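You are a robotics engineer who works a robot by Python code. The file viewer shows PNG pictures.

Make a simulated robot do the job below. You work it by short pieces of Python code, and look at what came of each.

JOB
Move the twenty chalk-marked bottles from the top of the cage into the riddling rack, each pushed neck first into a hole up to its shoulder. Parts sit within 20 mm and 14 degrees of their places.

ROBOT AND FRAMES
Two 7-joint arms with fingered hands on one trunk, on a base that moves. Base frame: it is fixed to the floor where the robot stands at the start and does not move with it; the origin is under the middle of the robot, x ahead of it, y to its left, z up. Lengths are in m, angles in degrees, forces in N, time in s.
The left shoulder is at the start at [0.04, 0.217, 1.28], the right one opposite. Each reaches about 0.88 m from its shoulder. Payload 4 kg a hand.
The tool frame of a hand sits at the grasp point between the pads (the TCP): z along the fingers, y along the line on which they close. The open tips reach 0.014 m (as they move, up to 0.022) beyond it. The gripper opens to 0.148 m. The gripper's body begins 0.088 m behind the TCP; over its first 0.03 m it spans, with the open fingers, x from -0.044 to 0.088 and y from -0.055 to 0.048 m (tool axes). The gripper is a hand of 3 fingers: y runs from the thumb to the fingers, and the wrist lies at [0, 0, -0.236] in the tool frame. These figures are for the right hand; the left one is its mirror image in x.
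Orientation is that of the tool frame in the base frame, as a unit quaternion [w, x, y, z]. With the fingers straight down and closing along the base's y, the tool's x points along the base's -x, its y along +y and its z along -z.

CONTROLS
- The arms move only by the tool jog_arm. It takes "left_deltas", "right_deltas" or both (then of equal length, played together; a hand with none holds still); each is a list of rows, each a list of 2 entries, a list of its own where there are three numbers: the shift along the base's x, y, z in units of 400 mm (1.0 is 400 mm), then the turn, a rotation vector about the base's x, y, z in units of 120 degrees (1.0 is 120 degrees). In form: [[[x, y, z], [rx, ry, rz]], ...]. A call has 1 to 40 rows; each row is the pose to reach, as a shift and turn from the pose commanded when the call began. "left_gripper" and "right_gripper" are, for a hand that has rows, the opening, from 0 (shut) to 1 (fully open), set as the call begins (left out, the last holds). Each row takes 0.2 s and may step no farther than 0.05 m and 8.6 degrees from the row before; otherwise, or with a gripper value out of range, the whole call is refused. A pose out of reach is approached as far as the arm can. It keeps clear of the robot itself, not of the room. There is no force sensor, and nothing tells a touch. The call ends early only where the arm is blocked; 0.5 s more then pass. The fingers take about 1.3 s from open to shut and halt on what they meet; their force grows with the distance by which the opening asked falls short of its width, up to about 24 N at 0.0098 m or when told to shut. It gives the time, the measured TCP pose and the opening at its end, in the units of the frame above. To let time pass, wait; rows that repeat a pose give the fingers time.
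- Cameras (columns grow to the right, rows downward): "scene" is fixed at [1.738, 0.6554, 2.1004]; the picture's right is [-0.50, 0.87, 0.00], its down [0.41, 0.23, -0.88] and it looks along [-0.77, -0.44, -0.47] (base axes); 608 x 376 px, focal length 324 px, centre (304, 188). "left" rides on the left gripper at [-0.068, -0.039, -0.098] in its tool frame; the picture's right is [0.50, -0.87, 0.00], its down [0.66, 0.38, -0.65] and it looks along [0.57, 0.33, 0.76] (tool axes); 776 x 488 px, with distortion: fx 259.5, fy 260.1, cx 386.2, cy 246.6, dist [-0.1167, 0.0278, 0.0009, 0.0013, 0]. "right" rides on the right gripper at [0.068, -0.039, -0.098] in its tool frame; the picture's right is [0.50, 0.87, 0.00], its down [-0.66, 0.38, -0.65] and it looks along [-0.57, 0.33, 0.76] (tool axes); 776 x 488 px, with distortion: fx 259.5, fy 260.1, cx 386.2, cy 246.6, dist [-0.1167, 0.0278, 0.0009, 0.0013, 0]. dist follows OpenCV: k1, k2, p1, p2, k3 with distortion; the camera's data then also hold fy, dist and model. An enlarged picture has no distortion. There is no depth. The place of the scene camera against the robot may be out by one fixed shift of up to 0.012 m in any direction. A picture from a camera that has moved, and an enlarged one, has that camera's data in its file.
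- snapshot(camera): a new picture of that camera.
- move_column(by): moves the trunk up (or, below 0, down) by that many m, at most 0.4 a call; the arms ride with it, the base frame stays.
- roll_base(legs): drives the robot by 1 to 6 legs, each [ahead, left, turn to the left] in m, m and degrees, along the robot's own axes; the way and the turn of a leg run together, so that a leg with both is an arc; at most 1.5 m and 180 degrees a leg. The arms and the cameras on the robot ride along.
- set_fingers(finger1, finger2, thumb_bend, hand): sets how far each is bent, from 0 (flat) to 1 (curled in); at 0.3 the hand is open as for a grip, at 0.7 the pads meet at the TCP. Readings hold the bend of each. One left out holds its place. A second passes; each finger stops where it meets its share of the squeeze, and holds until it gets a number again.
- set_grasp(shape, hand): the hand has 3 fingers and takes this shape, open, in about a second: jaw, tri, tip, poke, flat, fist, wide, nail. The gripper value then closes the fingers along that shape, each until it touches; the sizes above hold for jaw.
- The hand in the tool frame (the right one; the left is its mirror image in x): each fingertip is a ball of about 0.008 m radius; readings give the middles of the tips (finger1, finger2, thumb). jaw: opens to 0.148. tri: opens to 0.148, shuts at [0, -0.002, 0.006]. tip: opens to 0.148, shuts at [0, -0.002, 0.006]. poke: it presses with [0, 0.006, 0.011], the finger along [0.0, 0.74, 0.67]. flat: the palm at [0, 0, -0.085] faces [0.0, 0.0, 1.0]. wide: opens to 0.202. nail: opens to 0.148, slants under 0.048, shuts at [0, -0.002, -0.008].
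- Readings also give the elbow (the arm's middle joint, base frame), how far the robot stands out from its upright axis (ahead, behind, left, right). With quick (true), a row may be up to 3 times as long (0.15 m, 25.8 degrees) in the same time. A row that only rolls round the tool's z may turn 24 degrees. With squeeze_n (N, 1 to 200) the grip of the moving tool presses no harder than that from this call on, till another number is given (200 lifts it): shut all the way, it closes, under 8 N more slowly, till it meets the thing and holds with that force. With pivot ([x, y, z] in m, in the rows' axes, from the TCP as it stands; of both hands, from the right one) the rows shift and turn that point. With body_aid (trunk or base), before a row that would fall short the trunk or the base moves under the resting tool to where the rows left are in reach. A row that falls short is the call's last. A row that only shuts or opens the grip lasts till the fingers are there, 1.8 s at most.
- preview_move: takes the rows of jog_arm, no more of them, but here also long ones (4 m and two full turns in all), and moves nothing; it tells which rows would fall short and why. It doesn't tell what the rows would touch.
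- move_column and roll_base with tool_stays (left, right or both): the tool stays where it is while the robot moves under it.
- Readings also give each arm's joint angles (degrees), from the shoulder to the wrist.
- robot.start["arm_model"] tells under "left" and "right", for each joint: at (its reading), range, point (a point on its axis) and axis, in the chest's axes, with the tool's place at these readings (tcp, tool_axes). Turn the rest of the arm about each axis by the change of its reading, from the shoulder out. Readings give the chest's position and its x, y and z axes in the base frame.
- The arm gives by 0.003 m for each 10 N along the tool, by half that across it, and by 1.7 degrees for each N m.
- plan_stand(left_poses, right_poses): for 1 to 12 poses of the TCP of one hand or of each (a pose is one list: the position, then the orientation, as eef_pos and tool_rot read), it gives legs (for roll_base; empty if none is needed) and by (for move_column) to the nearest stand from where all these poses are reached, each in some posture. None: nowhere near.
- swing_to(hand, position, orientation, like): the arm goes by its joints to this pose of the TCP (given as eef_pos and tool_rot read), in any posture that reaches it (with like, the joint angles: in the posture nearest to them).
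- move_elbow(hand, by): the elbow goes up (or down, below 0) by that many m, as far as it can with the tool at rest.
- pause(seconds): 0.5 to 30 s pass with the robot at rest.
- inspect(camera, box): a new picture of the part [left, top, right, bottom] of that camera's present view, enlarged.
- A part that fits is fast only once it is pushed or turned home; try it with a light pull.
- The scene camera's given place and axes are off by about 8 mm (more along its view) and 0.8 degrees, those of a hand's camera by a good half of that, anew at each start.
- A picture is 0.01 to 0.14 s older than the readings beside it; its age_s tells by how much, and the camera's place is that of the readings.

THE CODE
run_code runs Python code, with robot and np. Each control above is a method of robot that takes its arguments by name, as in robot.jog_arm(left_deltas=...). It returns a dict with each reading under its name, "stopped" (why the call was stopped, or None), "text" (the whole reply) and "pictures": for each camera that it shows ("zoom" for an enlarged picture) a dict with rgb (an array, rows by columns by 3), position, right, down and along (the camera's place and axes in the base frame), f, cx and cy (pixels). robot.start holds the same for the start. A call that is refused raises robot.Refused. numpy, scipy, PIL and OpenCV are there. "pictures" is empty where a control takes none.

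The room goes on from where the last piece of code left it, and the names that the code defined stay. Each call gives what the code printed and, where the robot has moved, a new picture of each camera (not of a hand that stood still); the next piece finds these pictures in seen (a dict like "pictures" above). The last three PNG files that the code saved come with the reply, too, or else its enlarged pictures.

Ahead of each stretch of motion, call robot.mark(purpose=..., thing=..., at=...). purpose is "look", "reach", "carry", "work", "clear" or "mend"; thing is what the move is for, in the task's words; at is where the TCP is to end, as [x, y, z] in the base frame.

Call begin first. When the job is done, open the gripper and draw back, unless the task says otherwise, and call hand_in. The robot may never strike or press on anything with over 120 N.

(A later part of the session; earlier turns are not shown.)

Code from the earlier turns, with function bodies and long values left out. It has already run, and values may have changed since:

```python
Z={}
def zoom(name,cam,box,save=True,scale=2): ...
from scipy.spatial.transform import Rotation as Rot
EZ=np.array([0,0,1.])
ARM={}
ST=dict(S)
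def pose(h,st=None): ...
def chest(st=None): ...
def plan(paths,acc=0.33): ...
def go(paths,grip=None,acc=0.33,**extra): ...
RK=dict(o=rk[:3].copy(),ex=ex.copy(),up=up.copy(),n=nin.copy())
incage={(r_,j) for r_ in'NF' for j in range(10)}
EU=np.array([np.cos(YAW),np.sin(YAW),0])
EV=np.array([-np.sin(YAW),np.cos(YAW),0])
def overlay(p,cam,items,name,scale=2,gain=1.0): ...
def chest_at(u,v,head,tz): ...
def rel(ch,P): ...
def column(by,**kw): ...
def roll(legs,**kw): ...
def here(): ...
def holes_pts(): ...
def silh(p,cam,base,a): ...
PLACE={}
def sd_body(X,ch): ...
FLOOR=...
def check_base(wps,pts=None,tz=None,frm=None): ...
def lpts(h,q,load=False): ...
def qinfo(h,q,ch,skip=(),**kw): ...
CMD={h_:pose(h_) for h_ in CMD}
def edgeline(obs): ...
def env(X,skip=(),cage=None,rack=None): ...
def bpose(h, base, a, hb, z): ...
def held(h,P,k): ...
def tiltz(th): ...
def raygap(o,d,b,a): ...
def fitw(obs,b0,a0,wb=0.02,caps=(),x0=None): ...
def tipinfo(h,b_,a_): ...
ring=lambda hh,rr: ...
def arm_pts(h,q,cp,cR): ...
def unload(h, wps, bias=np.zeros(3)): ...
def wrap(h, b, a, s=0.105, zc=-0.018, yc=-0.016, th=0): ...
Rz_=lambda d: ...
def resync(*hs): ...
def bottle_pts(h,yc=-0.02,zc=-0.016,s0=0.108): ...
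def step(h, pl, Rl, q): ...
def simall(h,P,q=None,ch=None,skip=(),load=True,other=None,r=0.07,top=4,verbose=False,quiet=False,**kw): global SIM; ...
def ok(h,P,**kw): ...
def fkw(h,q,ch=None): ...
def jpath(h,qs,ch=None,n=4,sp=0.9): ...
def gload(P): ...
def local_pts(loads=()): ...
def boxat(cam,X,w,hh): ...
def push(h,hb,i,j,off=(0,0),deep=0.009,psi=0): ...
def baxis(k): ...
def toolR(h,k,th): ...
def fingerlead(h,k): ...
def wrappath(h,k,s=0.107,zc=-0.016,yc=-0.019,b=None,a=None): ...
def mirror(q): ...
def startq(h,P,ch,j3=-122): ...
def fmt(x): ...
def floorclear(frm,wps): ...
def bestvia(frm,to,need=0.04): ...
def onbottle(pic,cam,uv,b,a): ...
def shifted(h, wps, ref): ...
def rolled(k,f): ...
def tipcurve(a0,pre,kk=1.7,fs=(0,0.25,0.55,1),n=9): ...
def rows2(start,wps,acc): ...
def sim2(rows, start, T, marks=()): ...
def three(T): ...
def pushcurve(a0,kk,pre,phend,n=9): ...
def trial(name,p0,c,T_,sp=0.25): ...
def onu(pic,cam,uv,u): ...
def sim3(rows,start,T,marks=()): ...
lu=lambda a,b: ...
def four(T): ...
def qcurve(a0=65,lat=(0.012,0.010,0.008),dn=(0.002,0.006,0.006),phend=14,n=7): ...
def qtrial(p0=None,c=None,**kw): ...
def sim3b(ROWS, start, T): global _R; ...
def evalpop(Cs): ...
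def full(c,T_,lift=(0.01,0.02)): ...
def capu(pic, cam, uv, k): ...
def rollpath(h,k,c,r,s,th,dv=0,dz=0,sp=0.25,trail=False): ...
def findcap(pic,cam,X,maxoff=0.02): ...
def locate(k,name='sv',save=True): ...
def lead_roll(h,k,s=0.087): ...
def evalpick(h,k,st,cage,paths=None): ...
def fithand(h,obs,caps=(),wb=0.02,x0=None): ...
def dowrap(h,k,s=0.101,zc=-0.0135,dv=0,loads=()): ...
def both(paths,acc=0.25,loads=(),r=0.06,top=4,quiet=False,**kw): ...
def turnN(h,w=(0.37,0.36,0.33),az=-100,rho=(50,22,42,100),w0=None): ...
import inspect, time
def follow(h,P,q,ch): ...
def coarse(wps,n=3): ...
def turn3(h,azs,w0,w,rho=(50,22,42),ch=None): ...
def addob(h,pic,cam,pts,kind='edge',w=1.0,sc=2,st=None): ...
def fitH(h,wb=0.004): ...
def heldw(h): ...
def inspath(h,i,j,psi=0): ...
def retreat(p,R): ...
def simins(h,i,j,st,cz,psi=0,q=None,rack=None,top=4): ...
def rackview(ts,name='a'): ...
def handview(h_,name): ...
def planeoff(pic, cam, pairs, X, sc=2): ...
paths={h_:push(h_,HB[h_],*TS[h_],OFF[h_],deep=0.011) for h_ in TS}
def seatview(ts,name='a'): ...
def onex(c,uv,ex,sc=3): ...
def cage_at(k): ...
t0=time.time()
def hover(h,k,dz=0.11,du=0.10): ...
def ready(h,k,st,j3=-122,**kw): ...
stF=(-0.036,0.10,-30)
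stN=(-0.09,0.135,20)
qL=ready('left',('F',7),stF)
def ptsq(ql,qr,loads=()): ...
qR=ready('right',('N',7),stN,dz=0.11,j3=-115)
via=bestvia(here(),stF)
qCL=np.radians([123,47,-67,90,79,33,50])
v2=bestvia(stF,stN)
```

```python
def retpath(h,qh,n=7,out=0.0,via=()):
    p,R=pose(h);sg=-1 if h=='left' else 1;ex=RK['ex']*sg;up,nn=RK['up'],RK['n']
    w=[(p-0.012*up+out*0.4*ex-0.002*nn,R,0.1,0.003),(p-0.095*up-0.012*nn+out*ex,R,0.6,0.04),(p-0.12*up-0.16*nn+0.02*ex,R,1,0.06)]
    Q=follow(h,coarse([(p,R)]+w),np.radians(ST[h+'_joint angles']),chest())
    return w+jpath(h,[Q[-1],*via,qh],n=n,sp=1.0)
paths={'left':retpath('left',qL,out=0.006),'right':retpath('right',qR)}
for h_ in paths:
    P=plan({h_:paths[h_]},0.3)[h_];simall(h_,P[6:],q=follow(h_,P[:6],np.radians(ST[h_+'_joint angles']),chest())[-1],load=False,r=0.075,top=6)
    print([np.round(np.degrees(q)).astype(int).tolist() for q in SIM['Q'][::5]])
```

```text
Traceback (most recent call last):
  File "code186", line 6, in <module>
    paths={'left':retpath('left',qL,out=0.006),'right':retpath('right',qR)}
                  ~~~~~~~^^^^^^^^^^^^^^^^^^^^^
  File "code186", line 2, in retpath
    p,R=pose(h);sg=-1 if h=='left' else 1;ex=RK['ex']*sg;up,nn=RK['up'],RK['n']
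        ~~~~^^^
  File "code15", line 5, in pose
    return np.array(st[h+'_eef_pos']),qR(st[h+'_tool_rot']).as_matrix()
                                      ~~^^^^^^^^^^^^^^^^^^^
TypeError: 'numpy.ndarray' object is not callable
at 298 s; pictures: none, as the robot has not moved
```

```python
qRr=qR;qLr=qL
def qR(q): return Rot.from_quat([q[1],q[2],q[3],q[0]])
print(np.abs(pose('left')[1]-CMD['left'][1]).max())
paths={'left':retpath('left',qLr,out=0.006),'right':retpath('right',qRr)}
for h_ in paths:
    P=plan({h_:paths[h_]},0.3)[h_];simall(h_,P[6:],q=follow(h_,P[:6],np.radians(ST[h_+'_joint angles']),chest())[-1],load=False,r=0.075,top=6)
    print([np.round(np.degrees(q)).astype(int).tolist() for q in SIM['Q'][::5]])
```

```text
0.011250366210578025
{'deg': [133, 43, -101, 60, -115, 141, -91], 'err': 0.0, 'margin': (21.9, 6, 29), 'dq': 12, 'n': 33, 'elb': [-0.95, 0.63, 1.2], 'clear': [('arm-r30', (0.01, 19, 9)), ('hand-r30', (0.011, 25, 34)), ('hand-r31', (0.038, 0, 20)), ('hand-board', (0.101, 0, 0)), ('arm-r31', (0.112, 19, 9)), ('arm-board', (0.135, 0, 9))]}
[[65, 47, -77, 98, 77, 84, 12], [65, 54, -70, 113, 60, 86, -8], [70, 50, -67, 102, 29, 86, -13], [78, 47, -65, 92, -6, 95, -19], [89, 45, -65, 81, -44, 113, -34], [107, 44, -76, 71, -82, 133, -61], [130, 43, -98, 61, -112, 142, -88]]
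{'deg': [152, 23, -118, 90, -95, 142, 108], 'err': 0.0001, 'margin': (18.1, 1, 38), 'dq': 13, 'n': 39, 'elb': [-0.17, 0.58, 1.31], 'clear': [('hand-r33', (0.025, 0, 20)), ('hand-r32', (0.047, 0, 20)), ('arm-r33', (0.06, 18, 9)), ('hand-body', (0.086, 26, 0)), ('arm-r32', (0.102, 19, 9)), ('arm-board', (0.12, 0, 9))]}
[[65, 31, -79, 93, 63, 93, 0], [69, 37, -76, 112, 47, 94, 3], [81, 34, -79, 108, 21, 100, 26], [93, 32, -83, 104, -5, 110, 46], [106, 31, -89, 100, -30, 121, 63], [120, 29, -96, 97, -53, 132, 76], [134, 27, -105, 94, -74, 139, 88], [148, 24, -115, 91, -90, 142, 103]]
at 298 s; pictures: none, as the robot has not moved
```

```python
def simret(h,path,top=4,k0=6):
    P=plan({h:path},0.3)[h];simall(h,P[k0:],q=follow(h,P[:k0],np.radians(ST[h+'_joint angles']),chest())[-1],load=False,r=0.075,top=top)
for vq in([105,55,-85,100,-50,105,-40],[110,65,-95,95,-50,100,-40],[115,55,-100,100,-60,110,-45],[120,60,-105,95,-40,90,-30]):
    simret('left',retpath('left',qLr,n=4,out=0.006,via=[np.radians(vq)]))
```

```text
{'deg': [132, 43, -99, 60, -117, 142, -91], 'err': 0.0, 'margin': (21.6, 6, 30), 'dq': 12, 'n': 32, 'elb': [-0.95, 0.64, 1.2], 'clear': [('hand-r30', (0.016, 27, 34)), ('hand-r31', (0.038, 0, 20)), ('arm-r30', (0.063, 19, 9)), ('hand-board', (0.106, 0, 0))]}
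{'deg': [132, 43, -100, 60, -116, 142, -91], 'err': 0.0, 'margin': (21.9, 6, 32), 'dq': 12, 'n': 33, 'elb': [-0.95, 0.64, 1.2], 'clear': [('hand-r30', (0.025, 0, 20)), ('hand-r31', (0.038, 0, 20)), ('hand-board', (0.102, 0, 0)), ('arm-r30', (0.108, 17, 9))]}
{'deg': [132, 43, -98, 60, -118, 143, -92], 'err': 0.0, 'margin': (20.7, 6, 30), 'dq': 12, 'n': 32, 'elb': [-0.95, 0.64, 1.2], 'clear': [('hand-r30', (0.02, 27, 34)), ('hand-r31', (0.038, 0, 20)), ('arm-r30', (0.063, 20, 9)), ('hand-board', (0.104, 0, 0))]}
{'deg': [135, 43, -105, 60, -111, 138, -90], 'err': 0.0, 'margin': (25.8, 6, 32), 'dq': 12, 'n': 33, 'elb': [-0.95, 0.63, 1.21], 'clear': [('hand-r30', (0.025, 0, 20)), ('hand-r31', (0.038, 0, 20)), ('arm-r30', (0.084, 17, 9)), ('hand-board', (0.104, 0, 0))]}
at 298 s; pictures: none, as the robot has not moved
```

```python
VL=np.radians([118,64,-103,97,-45,92,-33])
pL=retpath('left',qLr,n=4,out=0.006,via=[VL]);pR=retpath('right',qRr)
simret('left',pL,k0=12);simret('right',pR,k0=12)
both({'left':pL,'right':pR},acc=0.3,r=0.075,top=3,skip=((3,0),(3,3)))
print({k:v for k,v in SIM['res'].items() if 'other' in k})
```

```text
{'deg': [134, 43, -103, 60, -113, 140, -90], 'err': 0.0, 'margin': (24.1, 6, 26), 'dq': 10, 'n': 27, 'elb': [-0.95, 0.63, 1.2], 'clear': [('hand-r30', (0.039, 21, 34)), ('hand-r31', (0.091, 22, 20)), ('arm-r30', (0.101, 10, 9)), ('hand-body', (0.168, 8, 10))]}
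{'deg': [152, 23, -118, 90, -95, 142, 108], 'err': 0.0001, 'margin': (18.1, 1, 32), 'dq': 5, 'n': 33, 'elb': [-0.17, 0.58, 1.31], 'clear': [('hand-r33', (0.057, 12, 33)), ('arm-r33', (0.06, 12, 9)), ('hand-body', (0.086, 20, 0)), ('hand-r32', (0.1, 13, 33))]}
{'deg': [134, 43, -103, 60, -113, 140, -90], 'err': 0.0001, 'margin': (24.3, 6, 44), 'dq': 11, 'n': 45, 'elb': [-0.95, 0.63, 1.2], 'clear': [('hand-r31', (0.011, 3, 21)), ('hand-board', (0.029, 0, 0)), ('arm-board', (0.064, 0, 9))]}
{'deg': [152, 23, -118, 90, -95, 142, 108], 'err': 0.0001, 'margin': (18.1, 1, 44), 'dq': 13, 'n': 45, 'elb': [-0.17, 0.58, 1.31], 'clear': [('hand-r32', (0.018, 3, 20)), ('arm-board', (0.047, 0, 9)), ('hand-board', (0.048, 0, 33))]}
{'arm-other': (0.187, 26, 9), 'hand-other': (0.173, 26, 15)}
at 298 s; pictures: none, as the robot has not moved
```

```python
pl,Rl=pose('left')
robot.mark(purpose='clear',thing='bottles 3 and 4',at=[float(x) for x in pL[2][0]])
r=go({'left':[(pl-0.003*RK['n']-0.003*RK['ex']-0.002*RK['up'],Rl,0.03)]},grip={'left':0.88},acc=0.05)
print(ST['left_fingertips'])
if ST['left_gripper_width']>0.10:
    pL=retpath('left',qLr,n=4,out=0.004,via=[VL]);pR=retpath('right',qRr)
    r=go({'left':pL,'right':pR},acc=0.3)
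seatview({'left':(3,0),'right':(3,3),'a':(3,1),'b':(3,2)})
```

```text
left C [-0.7579  1.1158  1.1233] err(tool) mm [-0.2 -5.3 -2.4] deg [ 0.25 -0.43 -0.56] w 0.1408 q [77.0, 34.1, -79.4, 69.2, 79.7, 73.8, 30.2] elb [-0.8963  0.7295  0.9461] t 299.7
[[-0.0833, 0.0477, -0.0035], [0.0627, 0.0372, 0.0062], [0.0, -0.084, 0.0052]]
left C [-0.8413  0.8932  1.1278] err(tool) mm [1.  0.5 2.4] deg [-0.03  0.07 -0.22] w 0.1293 q [134.9, 42.4, -105.4, 58.0, -112.0, 140.4, -93.2] elb [-0.9415  0.6286  1.2089] t 310.8
right C [-0.3206  0.7364  1.1311] err(tool) mm [-0.3 -0.2  1.5] deg [ 0.17 -0.02 -0.03] w 0.1343 q [152.6, 22.3, -118.9, 89.5, -94.6, 142.7, 107.2] elb [-0.1724  0.5791  1.312 ] t 310.8
a {'position': array([1.738 , 0.6554, 2.1004]), 'right': array([-0.4956,  0.8685,  0.    ]), 'down': array([ 0.4051,  0.2311, -0.8846]), 'along': array([-0.7683, -0.4384, -0.4664]), 'f': 1900.6, 'cx': -1178.0, 'cy': 76.4, 'age_s': 0.05} (376, 608, 3)
at 311 s; pictures: scene, right, left, oa.png
```

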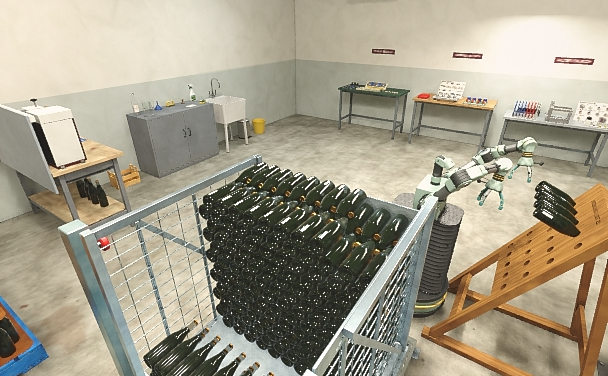

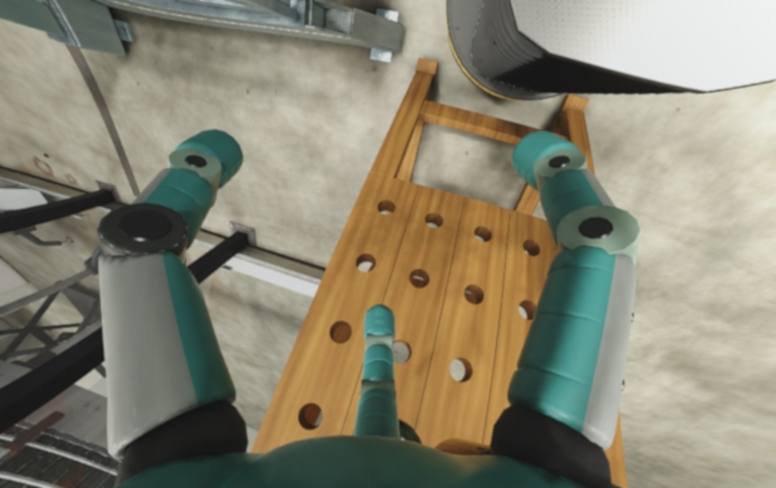

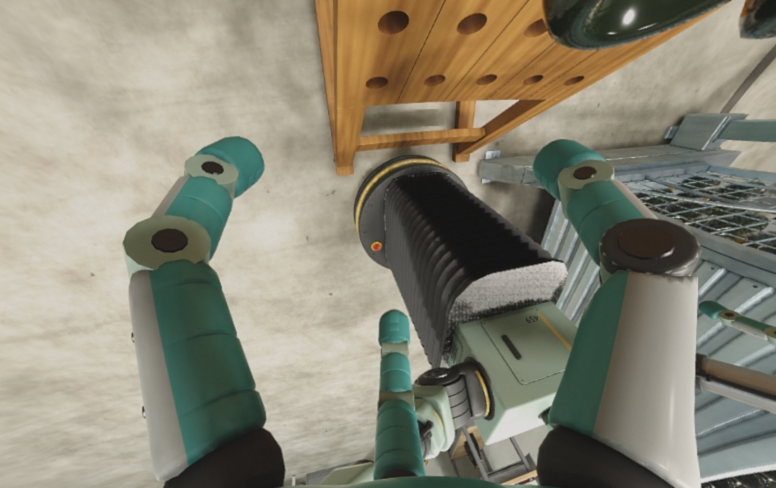

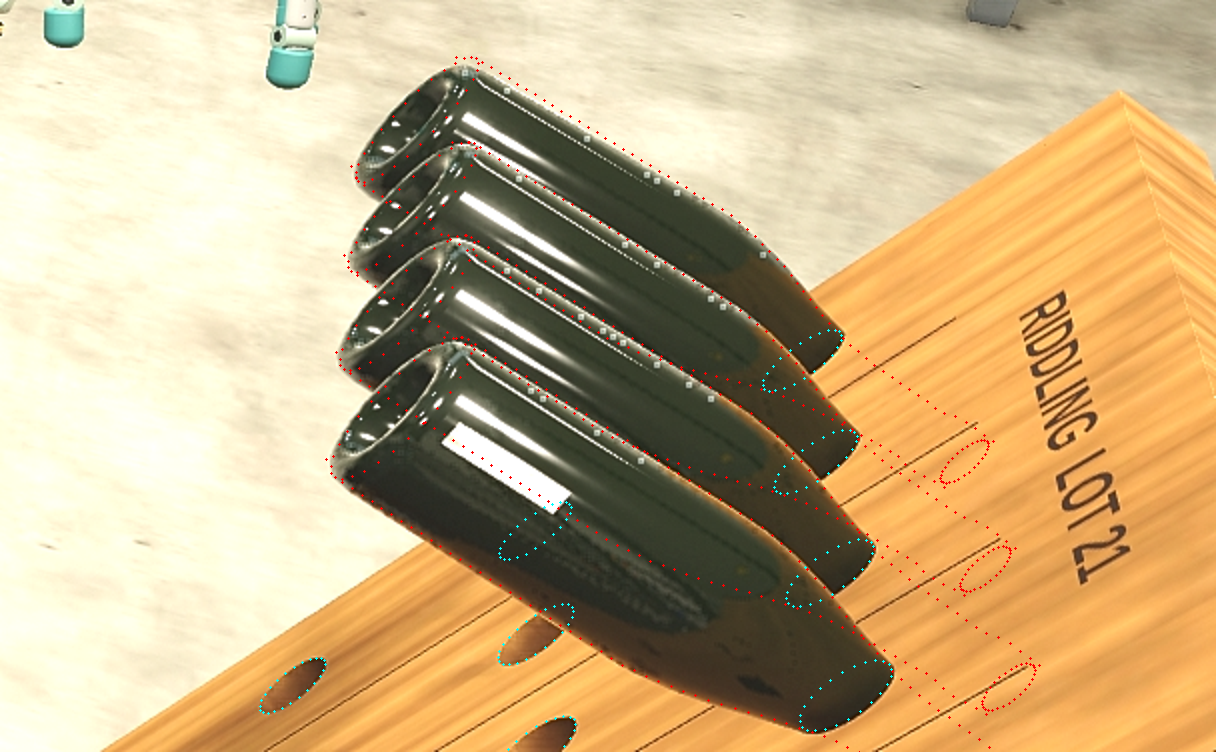

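```python
zoom('a','right',[270,170,560,440],save=False);overlay(Z['a'],'R',[(holes_pts(),(0,255,255))],'oa',gain=1.3,scale=2)
zoom('b','left',[310,0,620,130],save=False);overlay(Z['b'],'L',[(holes_pts(),(0,255,255))],'ob',gain=1.3,scale=2)
```

```text
a {'position': array([-0.2887,  0.6904,  1.2362]), 'right': array([-0.9663, -0.1052, -0.2351]), 'down': array([-0.2153,  0.831 ,  0.513 ]), 'along': array([ 0.1413,  0.5463, -0.8256]), 'f': 428.8, 'cx': 333.9, 'cy': 134.4, 'age_s': 0.017} (487, 776, 3)
b {'position': array([-0.7981,  1.0167,  1.2319]), 'right': array([ 0.9648, -0.1055,  0.2409]), 'down': array([-0.2233, -0.8126,  0.5384]), 'along': array([ 0.139 , -0.5733, -0.8075]), 'f': 573.8, 'cx': 189.2, 'cy': 626.6, 'age_s': 0.041} (487, 776, 3)
at 311 s; pictures: oa.png, ob.png
```

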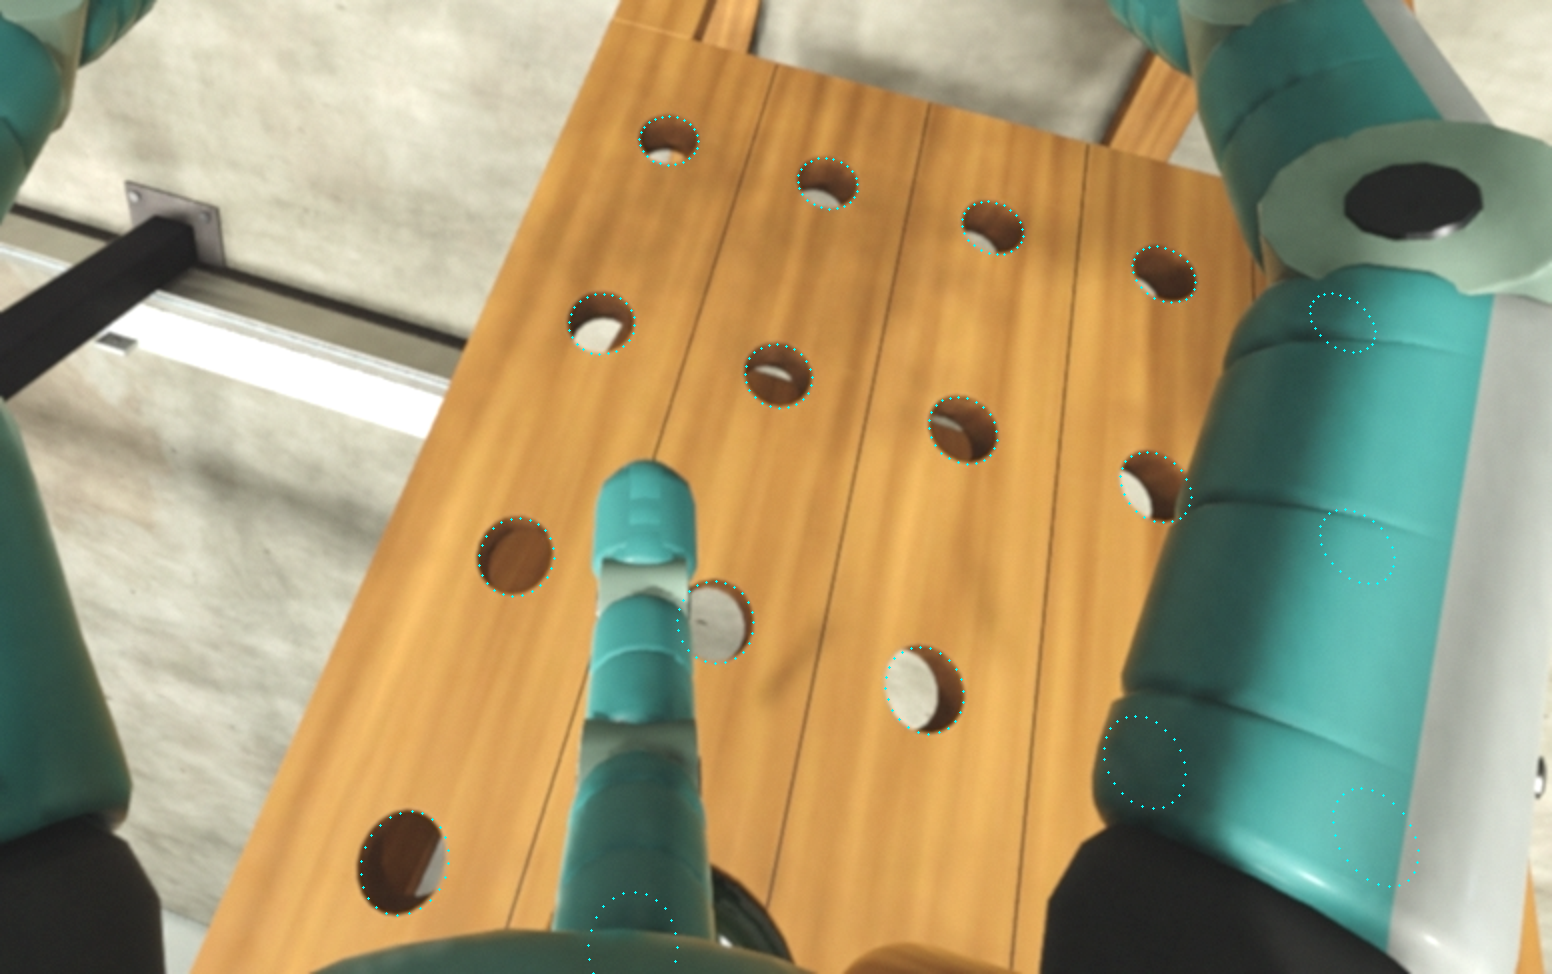

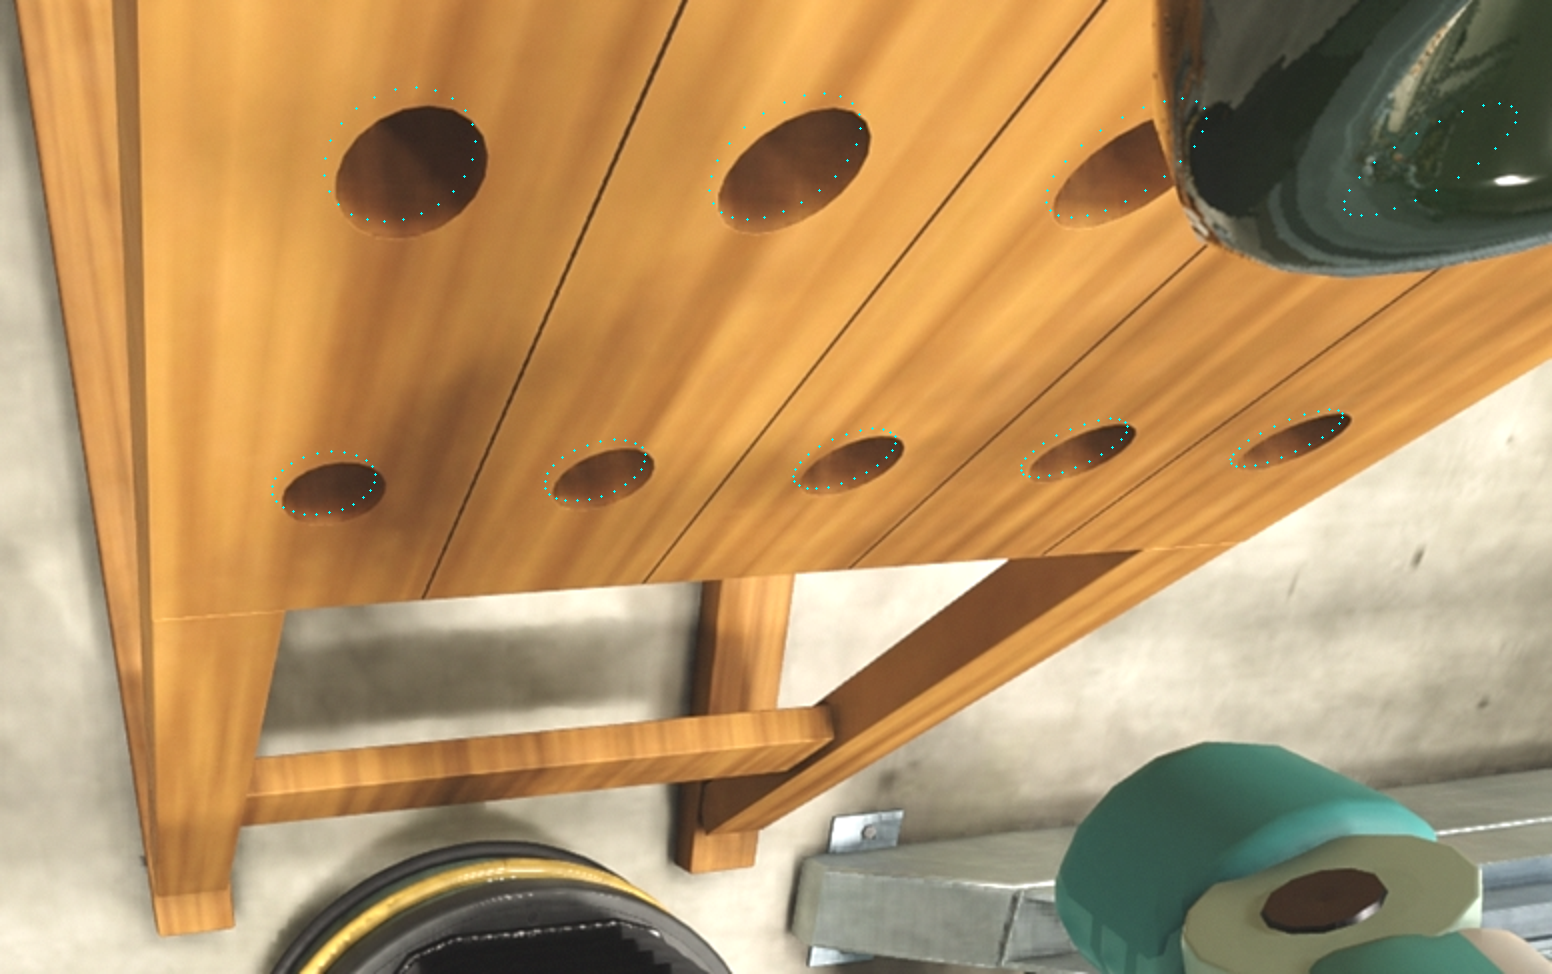

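```python
def simpick(h,k,st,q=None,top=4):
    ch=chest_at(*st,0.053);q=np.radians(ST[h+'_joint angles']) if q is None else q
    app,rl=lead_roll(h,k);wp=wrappath(h,k,s=0.101,zc=-0.0135)
    P=coarse([fkw(h,q,ch)]+app+rl+wp);Q=follow(h,P,q,ch)
    if Q is None: print('out of reach');return
    res={};cg=[c for c in incage if c!=k]
    for q_ in Q:
        A=arm_pts(h,q_,*ch);D=env(A[:,:3],skip=('low','board'),cage=cg,rack=());D['body']=np.r_[[1,1,1],sd_body(A[3:,:3],ch)]
        for n_,d_ in D.items(): res[n_]=min(res.get(n_,1),(d_-A[:,3]).min())
    Qd=np.degrees(Q);lim=np.degrees(ARM[h]['lim']);m=np.minimum(Qd-lim[:,0],lim[:,1]-Qd).min(0)
    print(st,'margins',m.round().astype(int).tolist(),'end',Qd[-1].round().astype(int).tolist(),[(a,round(float(b),3)) for a,b in sorted(res.items(),key=lambda kv:kv[1])[:top]])
for st in[(-0.036,0.10,-30),(-0.036,0.08,-30),(-0.036,0.12,-30),(-0.036,0.10,-32)]: simpick('left',('F',7),st)
for st in[(-0.09,0.135,20),(-0.08,0.135,15)]: simpick('right',('N',7),st)
via=bestvia(here(),stF);legs=check_base(via,local_pts(),0.053);print(via)
```

```text
(-0.036, 0.1, -30) margins [41, 63, 30, 40, 41, 29, 57] end [121, 59, -114, 60, -122, 125, -105] [('gate', 0.036), ('railL', 0.038), ('N7', 0.069), ('stack', 0.112)]
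(-0.036, 0.08, -30) margins [40, 65, 29, 39, 40, 29, 53] end [122, 60, -115, 59, -123, 125, -107] [('gate', 0.037), ('railL', 0.046), ('N7', 0.059), ('stack', 0.113)]
(-0.036, 0.12, -30) margins [41, 60, 31, 39, 42, 29, 60] end [119, 57, -113, 61, -121, 125, -102] [('railL', 0.032), ('gate', 0.036), ('N7', 0.08), ('stack', 0.112)]
(-0.036, 0.1, -32) margins [40, 66, 29, 43, 40, 29, 58] end [123, 62, -115, 62, -123, 126, -105] [('railL', 0.034), ('gate', 0.034), ('N7', 0.063), ('stack', 0.11)]
(-0.09, 0.135, 20) margins [25, 34, 33, 36, 67, 30, 21] end [116, 14, -100, 91, -97, 105, 151] [('body', 0.076), ('N5', 0.079), ('gate', 0.095), ('N4', 0.101)]
(-0.08, 0.135, 15) margins [23, 28, 33, 38, 68, 27, 23] end [116, 8, -99, 88, -96, 105, 149] [('body', 0.063), ('N5', 0.082), ('gate', 0.099), ('N4', 0.104)]
base path [('column-gate', (0.025, 23)), ('footR', (0.041, 1)), ('outL', (0.052, 19)), ('gate', (0.058, 23)), ('bar', (0.064, 0))]
[(np.float64(-0.19999999999999973), np.float64(0.07), np.float64(77.12664063852719)), (-0.036, 0.1, -30)]
at 311 s; pictures: none, as the robot has not moved
```

```python
k=('F',7);h='left';stF=(-0.036,0.085,-30)
via=bestvia(here(),stF);legs=check_base(via,local_pts(),0.053)
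robot.mark(purpose='reach',thing='bottle 5',at=[float(x) for x in lead_roll(h,k)[0][-1][0]])
r=column(ST['trunk travel left (down, up)'][1]-0.002)
r=roll(legs)
print(here(),chest()[0]);resync()
du=locate(k,'a');locate(('N',7),'b',save=False)
simpick(h,k,here())
```

```text
base path [('column-gate', (0.025, 23)), ('footR', (0.041, 2)), ('outL', (0.045, 18)), ('bar', (0.047, 0)), ('footL', (0.051, 0))]
trunk [-0.503, 0.002] t 315.3
base (array([-0.0361,  0.084 ]), np.float64(-30.15794788470027)) [-0.0348, 0.0875, -34.2] out [0.613, 0.276, 0.515, 0.407] t 323.9
(np.float64(-0.036050627357578316), np.float64(0.0840337851255436), np.float64(-30.15794788470027)) [-0.0278  0.0846  1.3316]
('F', 7) cap area 0.82 miss 0.8 mm, shift along u -0.2 mm
('N', 7) cap area 0.27 miss 8.2 mm, shift along u -2.4 mm
(np.float64(-0.036050627357578316), np.float64(0.0840337851255436), np.float64(-30.15794788470027)) margins [40, 65, 29, 39, 41, 29, 54] end [122, 60, -115, 60, -122, 125, -107] [('gate', 0.036), ('railL', 0.044), ('N7', 0.06), ('stack', 0.112)]
at 324 s; pictures: scene, right, left, o2.png
```

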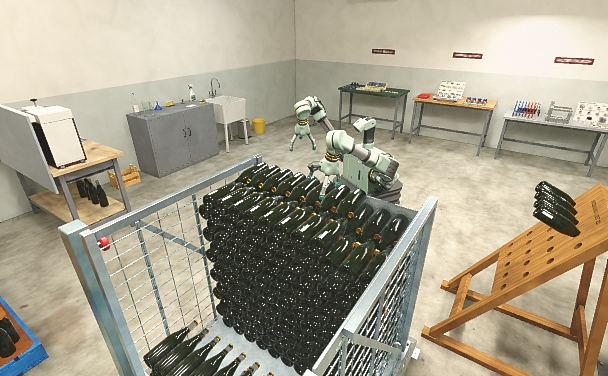

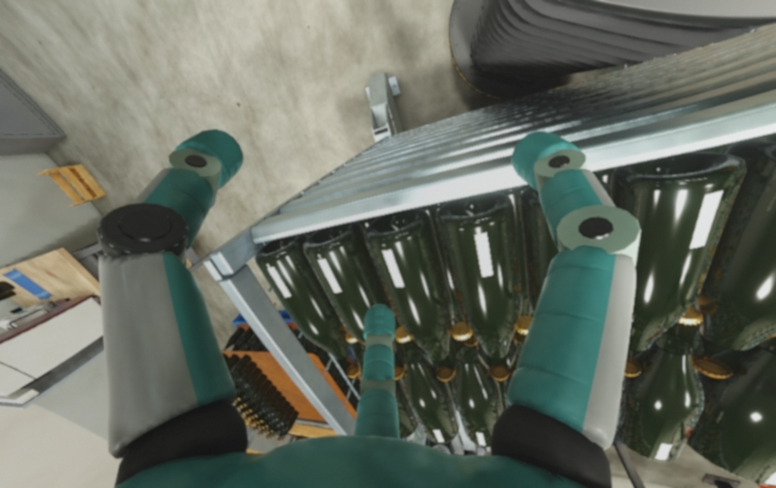

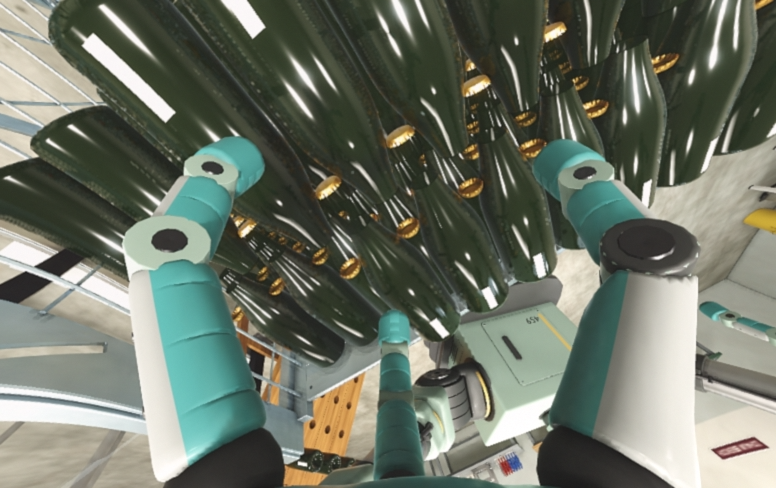

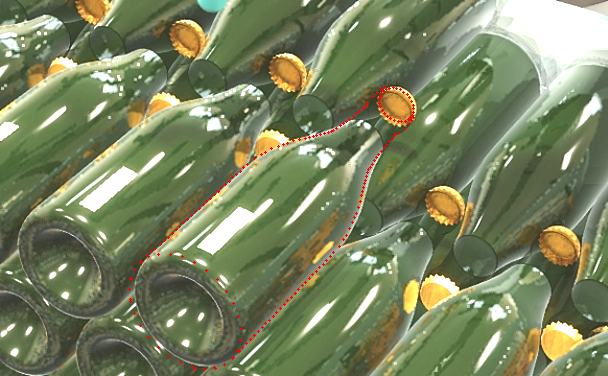

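```python
def doroll(h,k,loads=(),name='a'):
    app,rl=lead_roll(h,k);both({h:app+rl},acc=0.15,loads=loads,r=0.061,skip=(k,),top=4)
    r=go({h:app+rl},grip={h:0.72},acc=0.15)
    PLACE[k]=rolled(k,1);return locate(k,name)
du=doroll(h,k)
```

```text
{'deg': [128, 51, -115, 42, -117, 135, -118], 'err': 0.0001, 'margin': (25.0, 6, 0), 'dq': 4, 'n': 26, 'elb': [0.42, 0.38, 1.48], 'clear': [('hand-F6', (-0.005, 12, 20)), ('hand-F5', (0.02, 11, 20)), ('arm-gate', (0.035, 11, 1)), ('hand-lowF', (0.036, 11, 0))]}
left C [0.6709 0.2775 1.3498] err(tool) mm [1.1 1.7 0.4] deg [ 0.06  0.04 -0.08] w 0.1071 q [129.3, 51.2, -116.7, 43.2, -116.1, 135.0, -117.9] elb [0.4106 0.3798 1.4801] t 329.6
('F', 7) cap area 0.87 miss 0.9 mm, shift along u -4.4 mm
at 330 s; pictures: scene, left, o2.png
```

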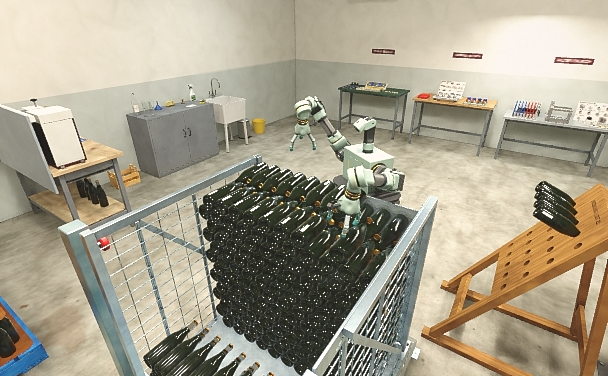

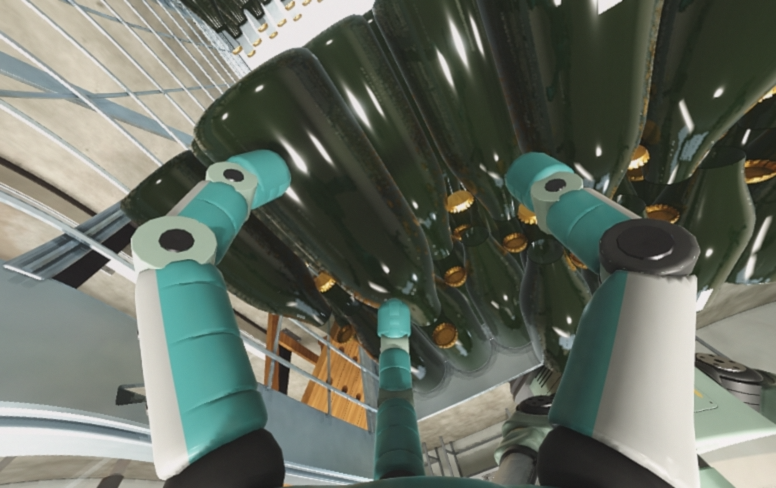

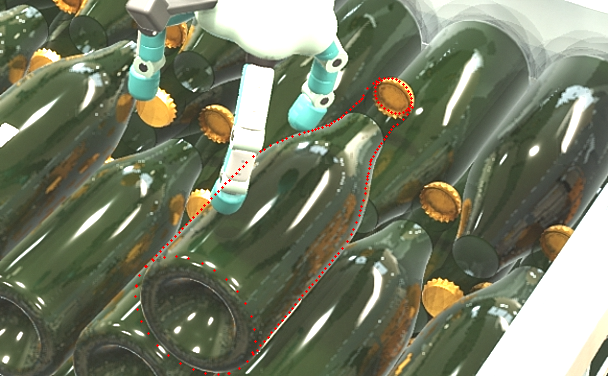

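```python
PLACE[k]=(PLACE[k][0]+0.8*du*EU,PLACE[k][1])
dowrap(h,k,s=0.099)
pc=robot.snapshot(camera=h)['pictures'][h];overlay(pc,'L',[(silh(pc,'L',*PLACE[k]),(255,0,0))],'ob',gain=1.4,scale=1)
locate(k,'a')
```

```text
{'deg': [123, 60, -117, 59, -121, 125, -107], 'err': 0.0001, 'margin': (24.2, 3, 3), 'dq': 3, 'n': 10, 'elb': [0.41, 0.42, 1.43], 'clear': [('hand-F7', (0.001, 9, 23)), ('hand-lowF', (0.005, 9, 10)), ('arm-gate', (0.038, 9, 1)), ('arm-railL', (0.045, 9, 5)), ('hand-lowN', (0.046, 9, 0))]}
left C [0.6695 0.3259 1.2541] err(tool) mm [0.1 1.5 0.4] deg [-0.17  0.05 -0.17] w 0.1432 q [124.2, 60.2, -117.6, 60.6, -121.2, 124.8, -106.0] elb [0.4076 0.4256 1.4359] t 332.0
left C [0.6693 0.3245 1.2525] err(tool) mm [0.3 0.1 2. ] deg [-0.28  0.17 -0.29] w 0.0904 q [124.2, 60.4, -117.6, 61.0, -121.2, 124.8, -105.7] elb [0.4076 0.4256 1.4359] t 334.9
  tips [[-0.0329, 0.0289, 0.0045], [0.0361, 0.0285, 0.0048], [0.0011, -0.0621, 0.0049]] [0.51, 0.5, 0.4]
s 0.065 r 0.0508 dir [-0.    0.93 -0.38] [-0.    0.92  0.38]
s 0.134 r 0.0503 dir [-0.    0.92 -0.38] [-0.    0.92  0.39]
s 0.099 r 0.0484 dir [ 0.   -0.91 -0.41] [ 0.   -0.91  0.41]
[ 0.0009 -0.0179 -0.0149]
('F', 7) cap area 0.87 miss 1.2 mm, shift along u -1.3 mm
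at 335 s; pictures: scene, left, ob.png, o2.png
```

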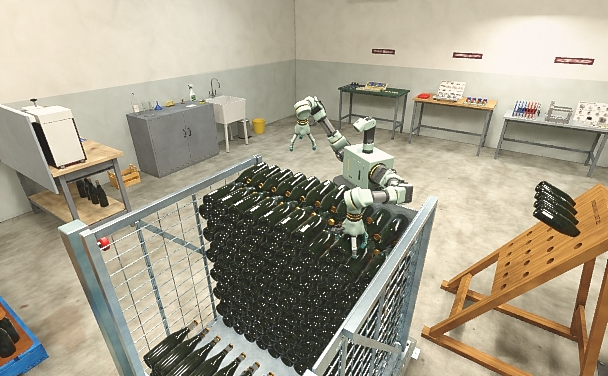

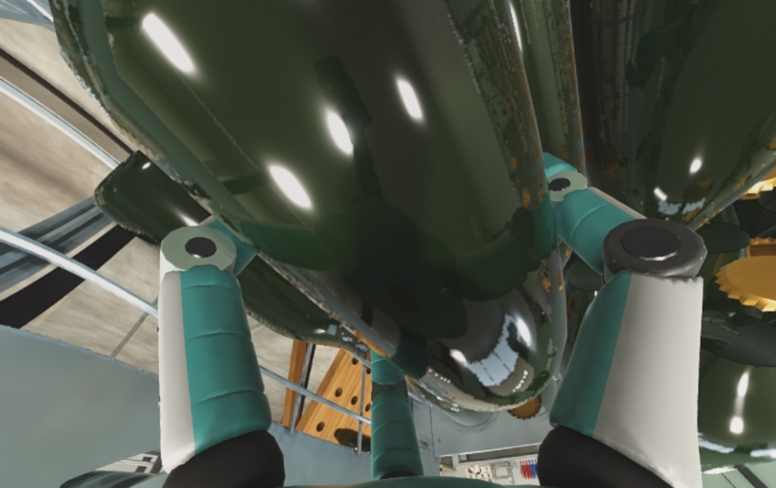

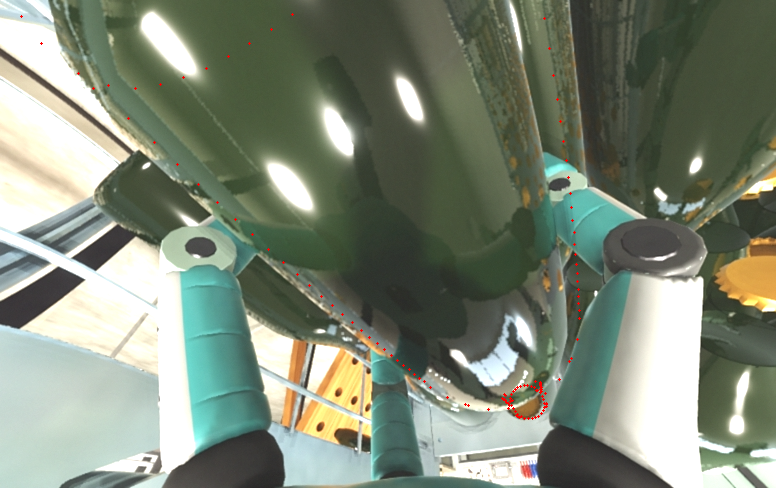

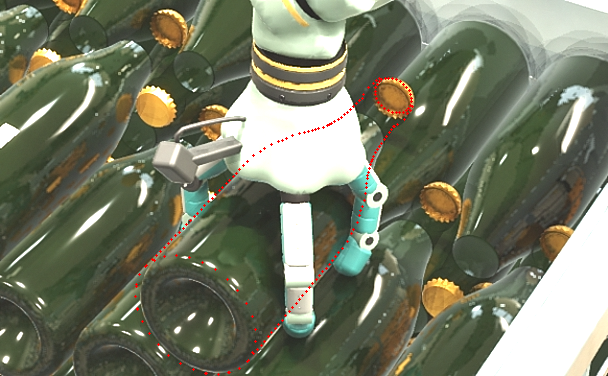

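```python
incage.discard(k);PLACE.pop(k)
qCF=np.radians([133,49,-85,91,85,45,45])
def upF(h,qC=qCF):
    p,R=pose(h);u1=[(p+0.008*EZ,R,0.1,0.002),(p+0.05*EZ-0.012*EU,R,0.4,0.03),(p+0.118*EZ-0.085*EU-0.02*EV,R,0.8)]
    q1=follow(h,coarse([(p,R)]+u1),np.radians(ST[h+'_joint angles']),chest())[-1]
    return u1+jpath(h,[q1,qC],n=6)
wp=upF(h);o=both({h:wp},acc=0.25,loads=('left',),r=0.05,top=7)
for w in([stN],[(-0.13,0.05,-2),stN],[(-0.11,0.07,-5),stN]): check_base(w,ptsq(o[h],np.radians(ST['right_joint angles']),('left',)))
```

```text
{'deg': [112, 43, -49, 91, 74, 21, 53], 'err': 0.0001, 'margin': (19.0, 6, 7), 'dq': 9, 'n': 39, 'elb': [0.44, 0.32, 1.45], 'clear': [('bot-lowF', (-0.001, 0, 0)), ('hand-lowF', (0.006, 0, 10)), ('bot-lowN', (0.03, 0, 3)), ('bot-stack', (0.033, 0, 0)), ('arm-gate', (0.038, 0, 1)), ('arm-railL', (0.049, 0, 5)), ('hand-stack', (0.052, 0, 20))]}
   thumb 0.44 fingers 0.62 axial -0.95..-0.00
base path [('railL', (0.013, 5)), ('column-gate', (0.028, 0)), ('outL', (0.044, 11)), ('gate', (0.047, 0)), ('N7', (0.085, 0))]
base path [('column-gate', (0.034, 0)), ('railL', (0.036, 10)), ('outL', (0.044, 23)), ('gate', (0.047, 0)), ('N7', (0.077, 0))]
base path [('column-gate', (0.032, 0)), ('railL', (0.033, 12)), ('outL', (0.044, 23)), ('gate', (0.045, 0)), ('N7', (0.075, 0))]
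at 335 s; pictures: none, as the robot has not moved
```

```python
def upF(h,qC=qCF,mid=None):
    p,R=pose(h);u1=[(p+0.008*EZ,R,0.1,0.002),(p+0.05*EZ-0.012*EU,R,0.4,0.03),(p+0.118*EZ-0.085*EU-0.02*EV,R,0.8)]
    q1=follow(h,coarse([(p,R)]+u1),np.radians(ST[h+'_joint angles']),chest())[-1]
    return u1+(jpath(h,[q1,qC],n=6) if mid is None else jpath(h,[q1,(q1+qC)/2+np.radians(mid),qC],n=3))
q0=np.radians(ST[h+'_joint angles'])
for qc in([133,49,-85,91,85,45,45],[145,45,-85,85,85,45,45],[145,49,-90,88,85,55,45]):
    for mid in([0]*7,[0,0,0,0,0,15,0],[0,0,0,0,0,30,0],[0,0,0,0,0,20,15]):
        wp=upF(h,np.radians(qc),mid);P=coarse([pose(h)]+wp);Q=follow(h,P,q0,chest())
        print(qc,mid,qinfo(h,Q[-1],chest()),gload(P),np.degrees(Q)[:,5].max().round())
```

```text
[133, 49, -85, 91, 85, 45, 45] [0, 0, 0, 0, 0, 0, 0] ([109, 41, -44, 91, 70, 17, 57], [0.45, 0.31, 1.45], 'gate', 0.036, 53) thumb 0.45 fingers 0.62 axial -0.94..-0.00 145.0
[133, 49, -85, 91, 85, 45, 45] [0, 0, 0, 0, 0, 15, 0] ([125, 48, -71, 91, 83, 36, 46], [0.42, 0.36, 1.49], 'gate', 0.047, 45) thumb 0.44 fingers 0.53 axial -0.96..-0.00 147.0
[133, 49, -85, 91, 85, 45, 45] [0, 0, 0, 0, 0, 30, 0] ([143, 49, -101, 91, 87, 55, 44], [0.37, 0.39, 1.54], 'gate', 0.059, 27) thumb 0.43 fingers 0.42 axial -0.98..-0.00 150.0
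[133, 49, -85, 91, 85, 45, 45] [0, 0, 0, 0, 0, 20, 15] ([127, 48, -76, 91, 83, 39, 46], [0.41, 0.37, 1.5], 'gate', 0.049, 43) thumb 0.44 fingers 0.37 axial -1.00..-0.00 148.0
[145, 45, -85, 85, 85, 45, 45] [0, 0, 0, 0, 0, 0, 0] ([120, 34, -38, 85, 53, 12, 69], [0.43, 0.29, 1.51], 'gate', 0.049, 50) thumb 0.40 fingers 0.68 axial -0.91..-0.00 145.0
[145, 45, -85, 85, 85, 45, 45] [0, 0, 0, 0, 0, 15, 0] ([130, 41, -59, 85, 77, 28, 50], [0.4, 0.34, 1.53], 'gate', 0.056, 40) thumb 0.40 fingers 0.57 axial -0.93..-0.00 147.0
[145, 45, -85, 85, 85, 45, 45] [0, 0, 0, 0, 0, 30, 0] ([148, 45, -90, 85, 86, 48, 45], [0.35, 0.39, 1.57], 'gate', 0.06, 22) thumb 0.40 fingers 0.47 axial -0.96..-0.00 150.0
[145, 45, -85, 85, 85, 45, 45] [0, 0, 0, 0, 0, 20, 15] ([132, 42, -63, 85, 79, 31, 48], [0.4, 0.35, 1.54], 'gate', 0.057, 38) thumb 0.40 fingers 0.43 axial -0.99..-0.00 148.0
[145, 49, -90, 88, 85, 55, 45] [0, 0, 0, 0, 0, 0, 0] ([120, 42, -47, 88, 72, 26, 53], [0.43, 0.33, 1.49], 'gate', 0.046, 50) thumb 0.34 fingers 0.62 axial -0.93..-0.00 146.0
[145, 49, -90, 88, 85, 55, 45] [0, 0, 0, 0, 0, 15, 0] ([136, 48, -74, 88, 82, 45, 46], [0.39, 0.38, 1.53], 'gate', 0.056, 34) thumb 0.34 fingers 0.52 axial -0.96..-0.00 148.0
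[145, 49, -90, 88, 85, 55, 45] [0, 0, 0, 0, 0, 30, 0] ([153, 48, -103, 88, 87, 63, 44], [0.34, 0.41, 1.56], 'gate', 0.06, 17) thumb 0.34 fingers 0.42 axial -0.98..-0.00 151.0
[145, 49, -90, 88, 85, 55, 45] [0, 0, 0, 0, 0, 20, 15] ([138, 49, -79, 88, 83, 48, 46], [0.38, 0.39, 1.53], 'gate', 0.057, 32) thumb 0.34 fingers 0.37 axial -1.00..-0.00 149.0
at 335 s; pictures: none, as the robot has not moved
```

```python
qCF=np.radians([145,49,-90,88,85,55,45]);MID=[0,0,0,0,0,13,0]
wp=upF(h,qCF,MID);o=both({h:wp},acc=0.25,loads=('left',),r=0.05,top=7);print(SIM['res'].get('bot-arm'),SIM['res'].get('bot-body'))
robot.mark(purpose='carry',thing='bottle 5',at=[float(x) for x in wp[-1][0]])
r=go({h:wp},acc=0.25);print(ST['left_fingertips'])
def heldview(h_,name,w=80,hh=60):
    b_,a_=heldw(h_);zoom(name,'scene',boxat('scene',b_+0.16*a_,w,hh),save=False);overlay(Z[name],'S',[(silh(Z[name],'S',b_,a_),(255,0,0))],'o'+name,gain=1.0,scale=2)
heldview('left','a')
for w in([stN],[(-0.13,0.05,-2),stN],[(-0.11,0.07,-5),stN]): check_base(w,local_pts(('left',)))
```

```text
{'deg': [137, 48, -77, 88, 83, 47, 46], 'err': 0.0001, 'margin': (16.7, 6, 8), 'dq': 10, 'n': 37, 'elb': [0.38, 0.39, 1.53], 'clear': [('bot-lowF', (-0.002, 0, 0)), ('hand-lowF', (0.006, 0, 10)), ('bot-lowN', (0.03, 0, 3)), ('bot-stack', (0.033, 0, 0)), ('arm-gate', (0.038, 0, 1)), ('arm-railL', (0.049, 0, 5)), ('hand-stack', (0.052, 0, 20))]}
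   thumb 0.34 fingers 0.52 axial -0.96..-0.00
(0.087, 7, 7) (0.14, 25, 0)
left C [0.3154 0.1625 1.9549] err(tool) mm [-0.7 -0.7  0.1] deg [ 0.32  0.11 -0.31] w 0.0815 q [129.3, 46.8, -62.6, 88.3, 79.0, 36.9, 49.2] elb [0.4009 0.3668 1.5144] t 343.7
[[-0.0271, 0.0237, 0.0032], [0.0308, 0.0258, 0.0044], [0.0004, -0.0666, 0.0028]]
a {'position': array([1.738 , 0.6554, 2.1004]), 'right': array([-0.4956,  0.8685,  0.    ]), 'down': array([ 0.4051,  0.2311, -0.8846]), 'along': array([-0.7683, -0.4384, -0.4664]), 'f': 2027.4, 'cx': 15.7, 'cy': 990.1, 'age_s': 0.055} (376, 608, 3)
base path [('column-gate', (0.029, 0)), ('outL', (0.044, 11)), ('railL', (0.058, 4)), ('gate', (0.063, 0)), ('N7', (0.102, 0))]
base path [('column-gate', (0.035, 0)), ('outL', (0.044, 23)), ('gate', (0.063, 0)), ('railL', (0.083, 7)), ('N7', (0.094, 0))]
base path [('column-gate', (0.033, 0)), ('outL', (0.044, 23)), ('gate', (0.061, 0)), ('railL', (0.076, 8)), ('N7', (0.092, 0))]
at 344 s; pictures: scene, left, oa.png
```

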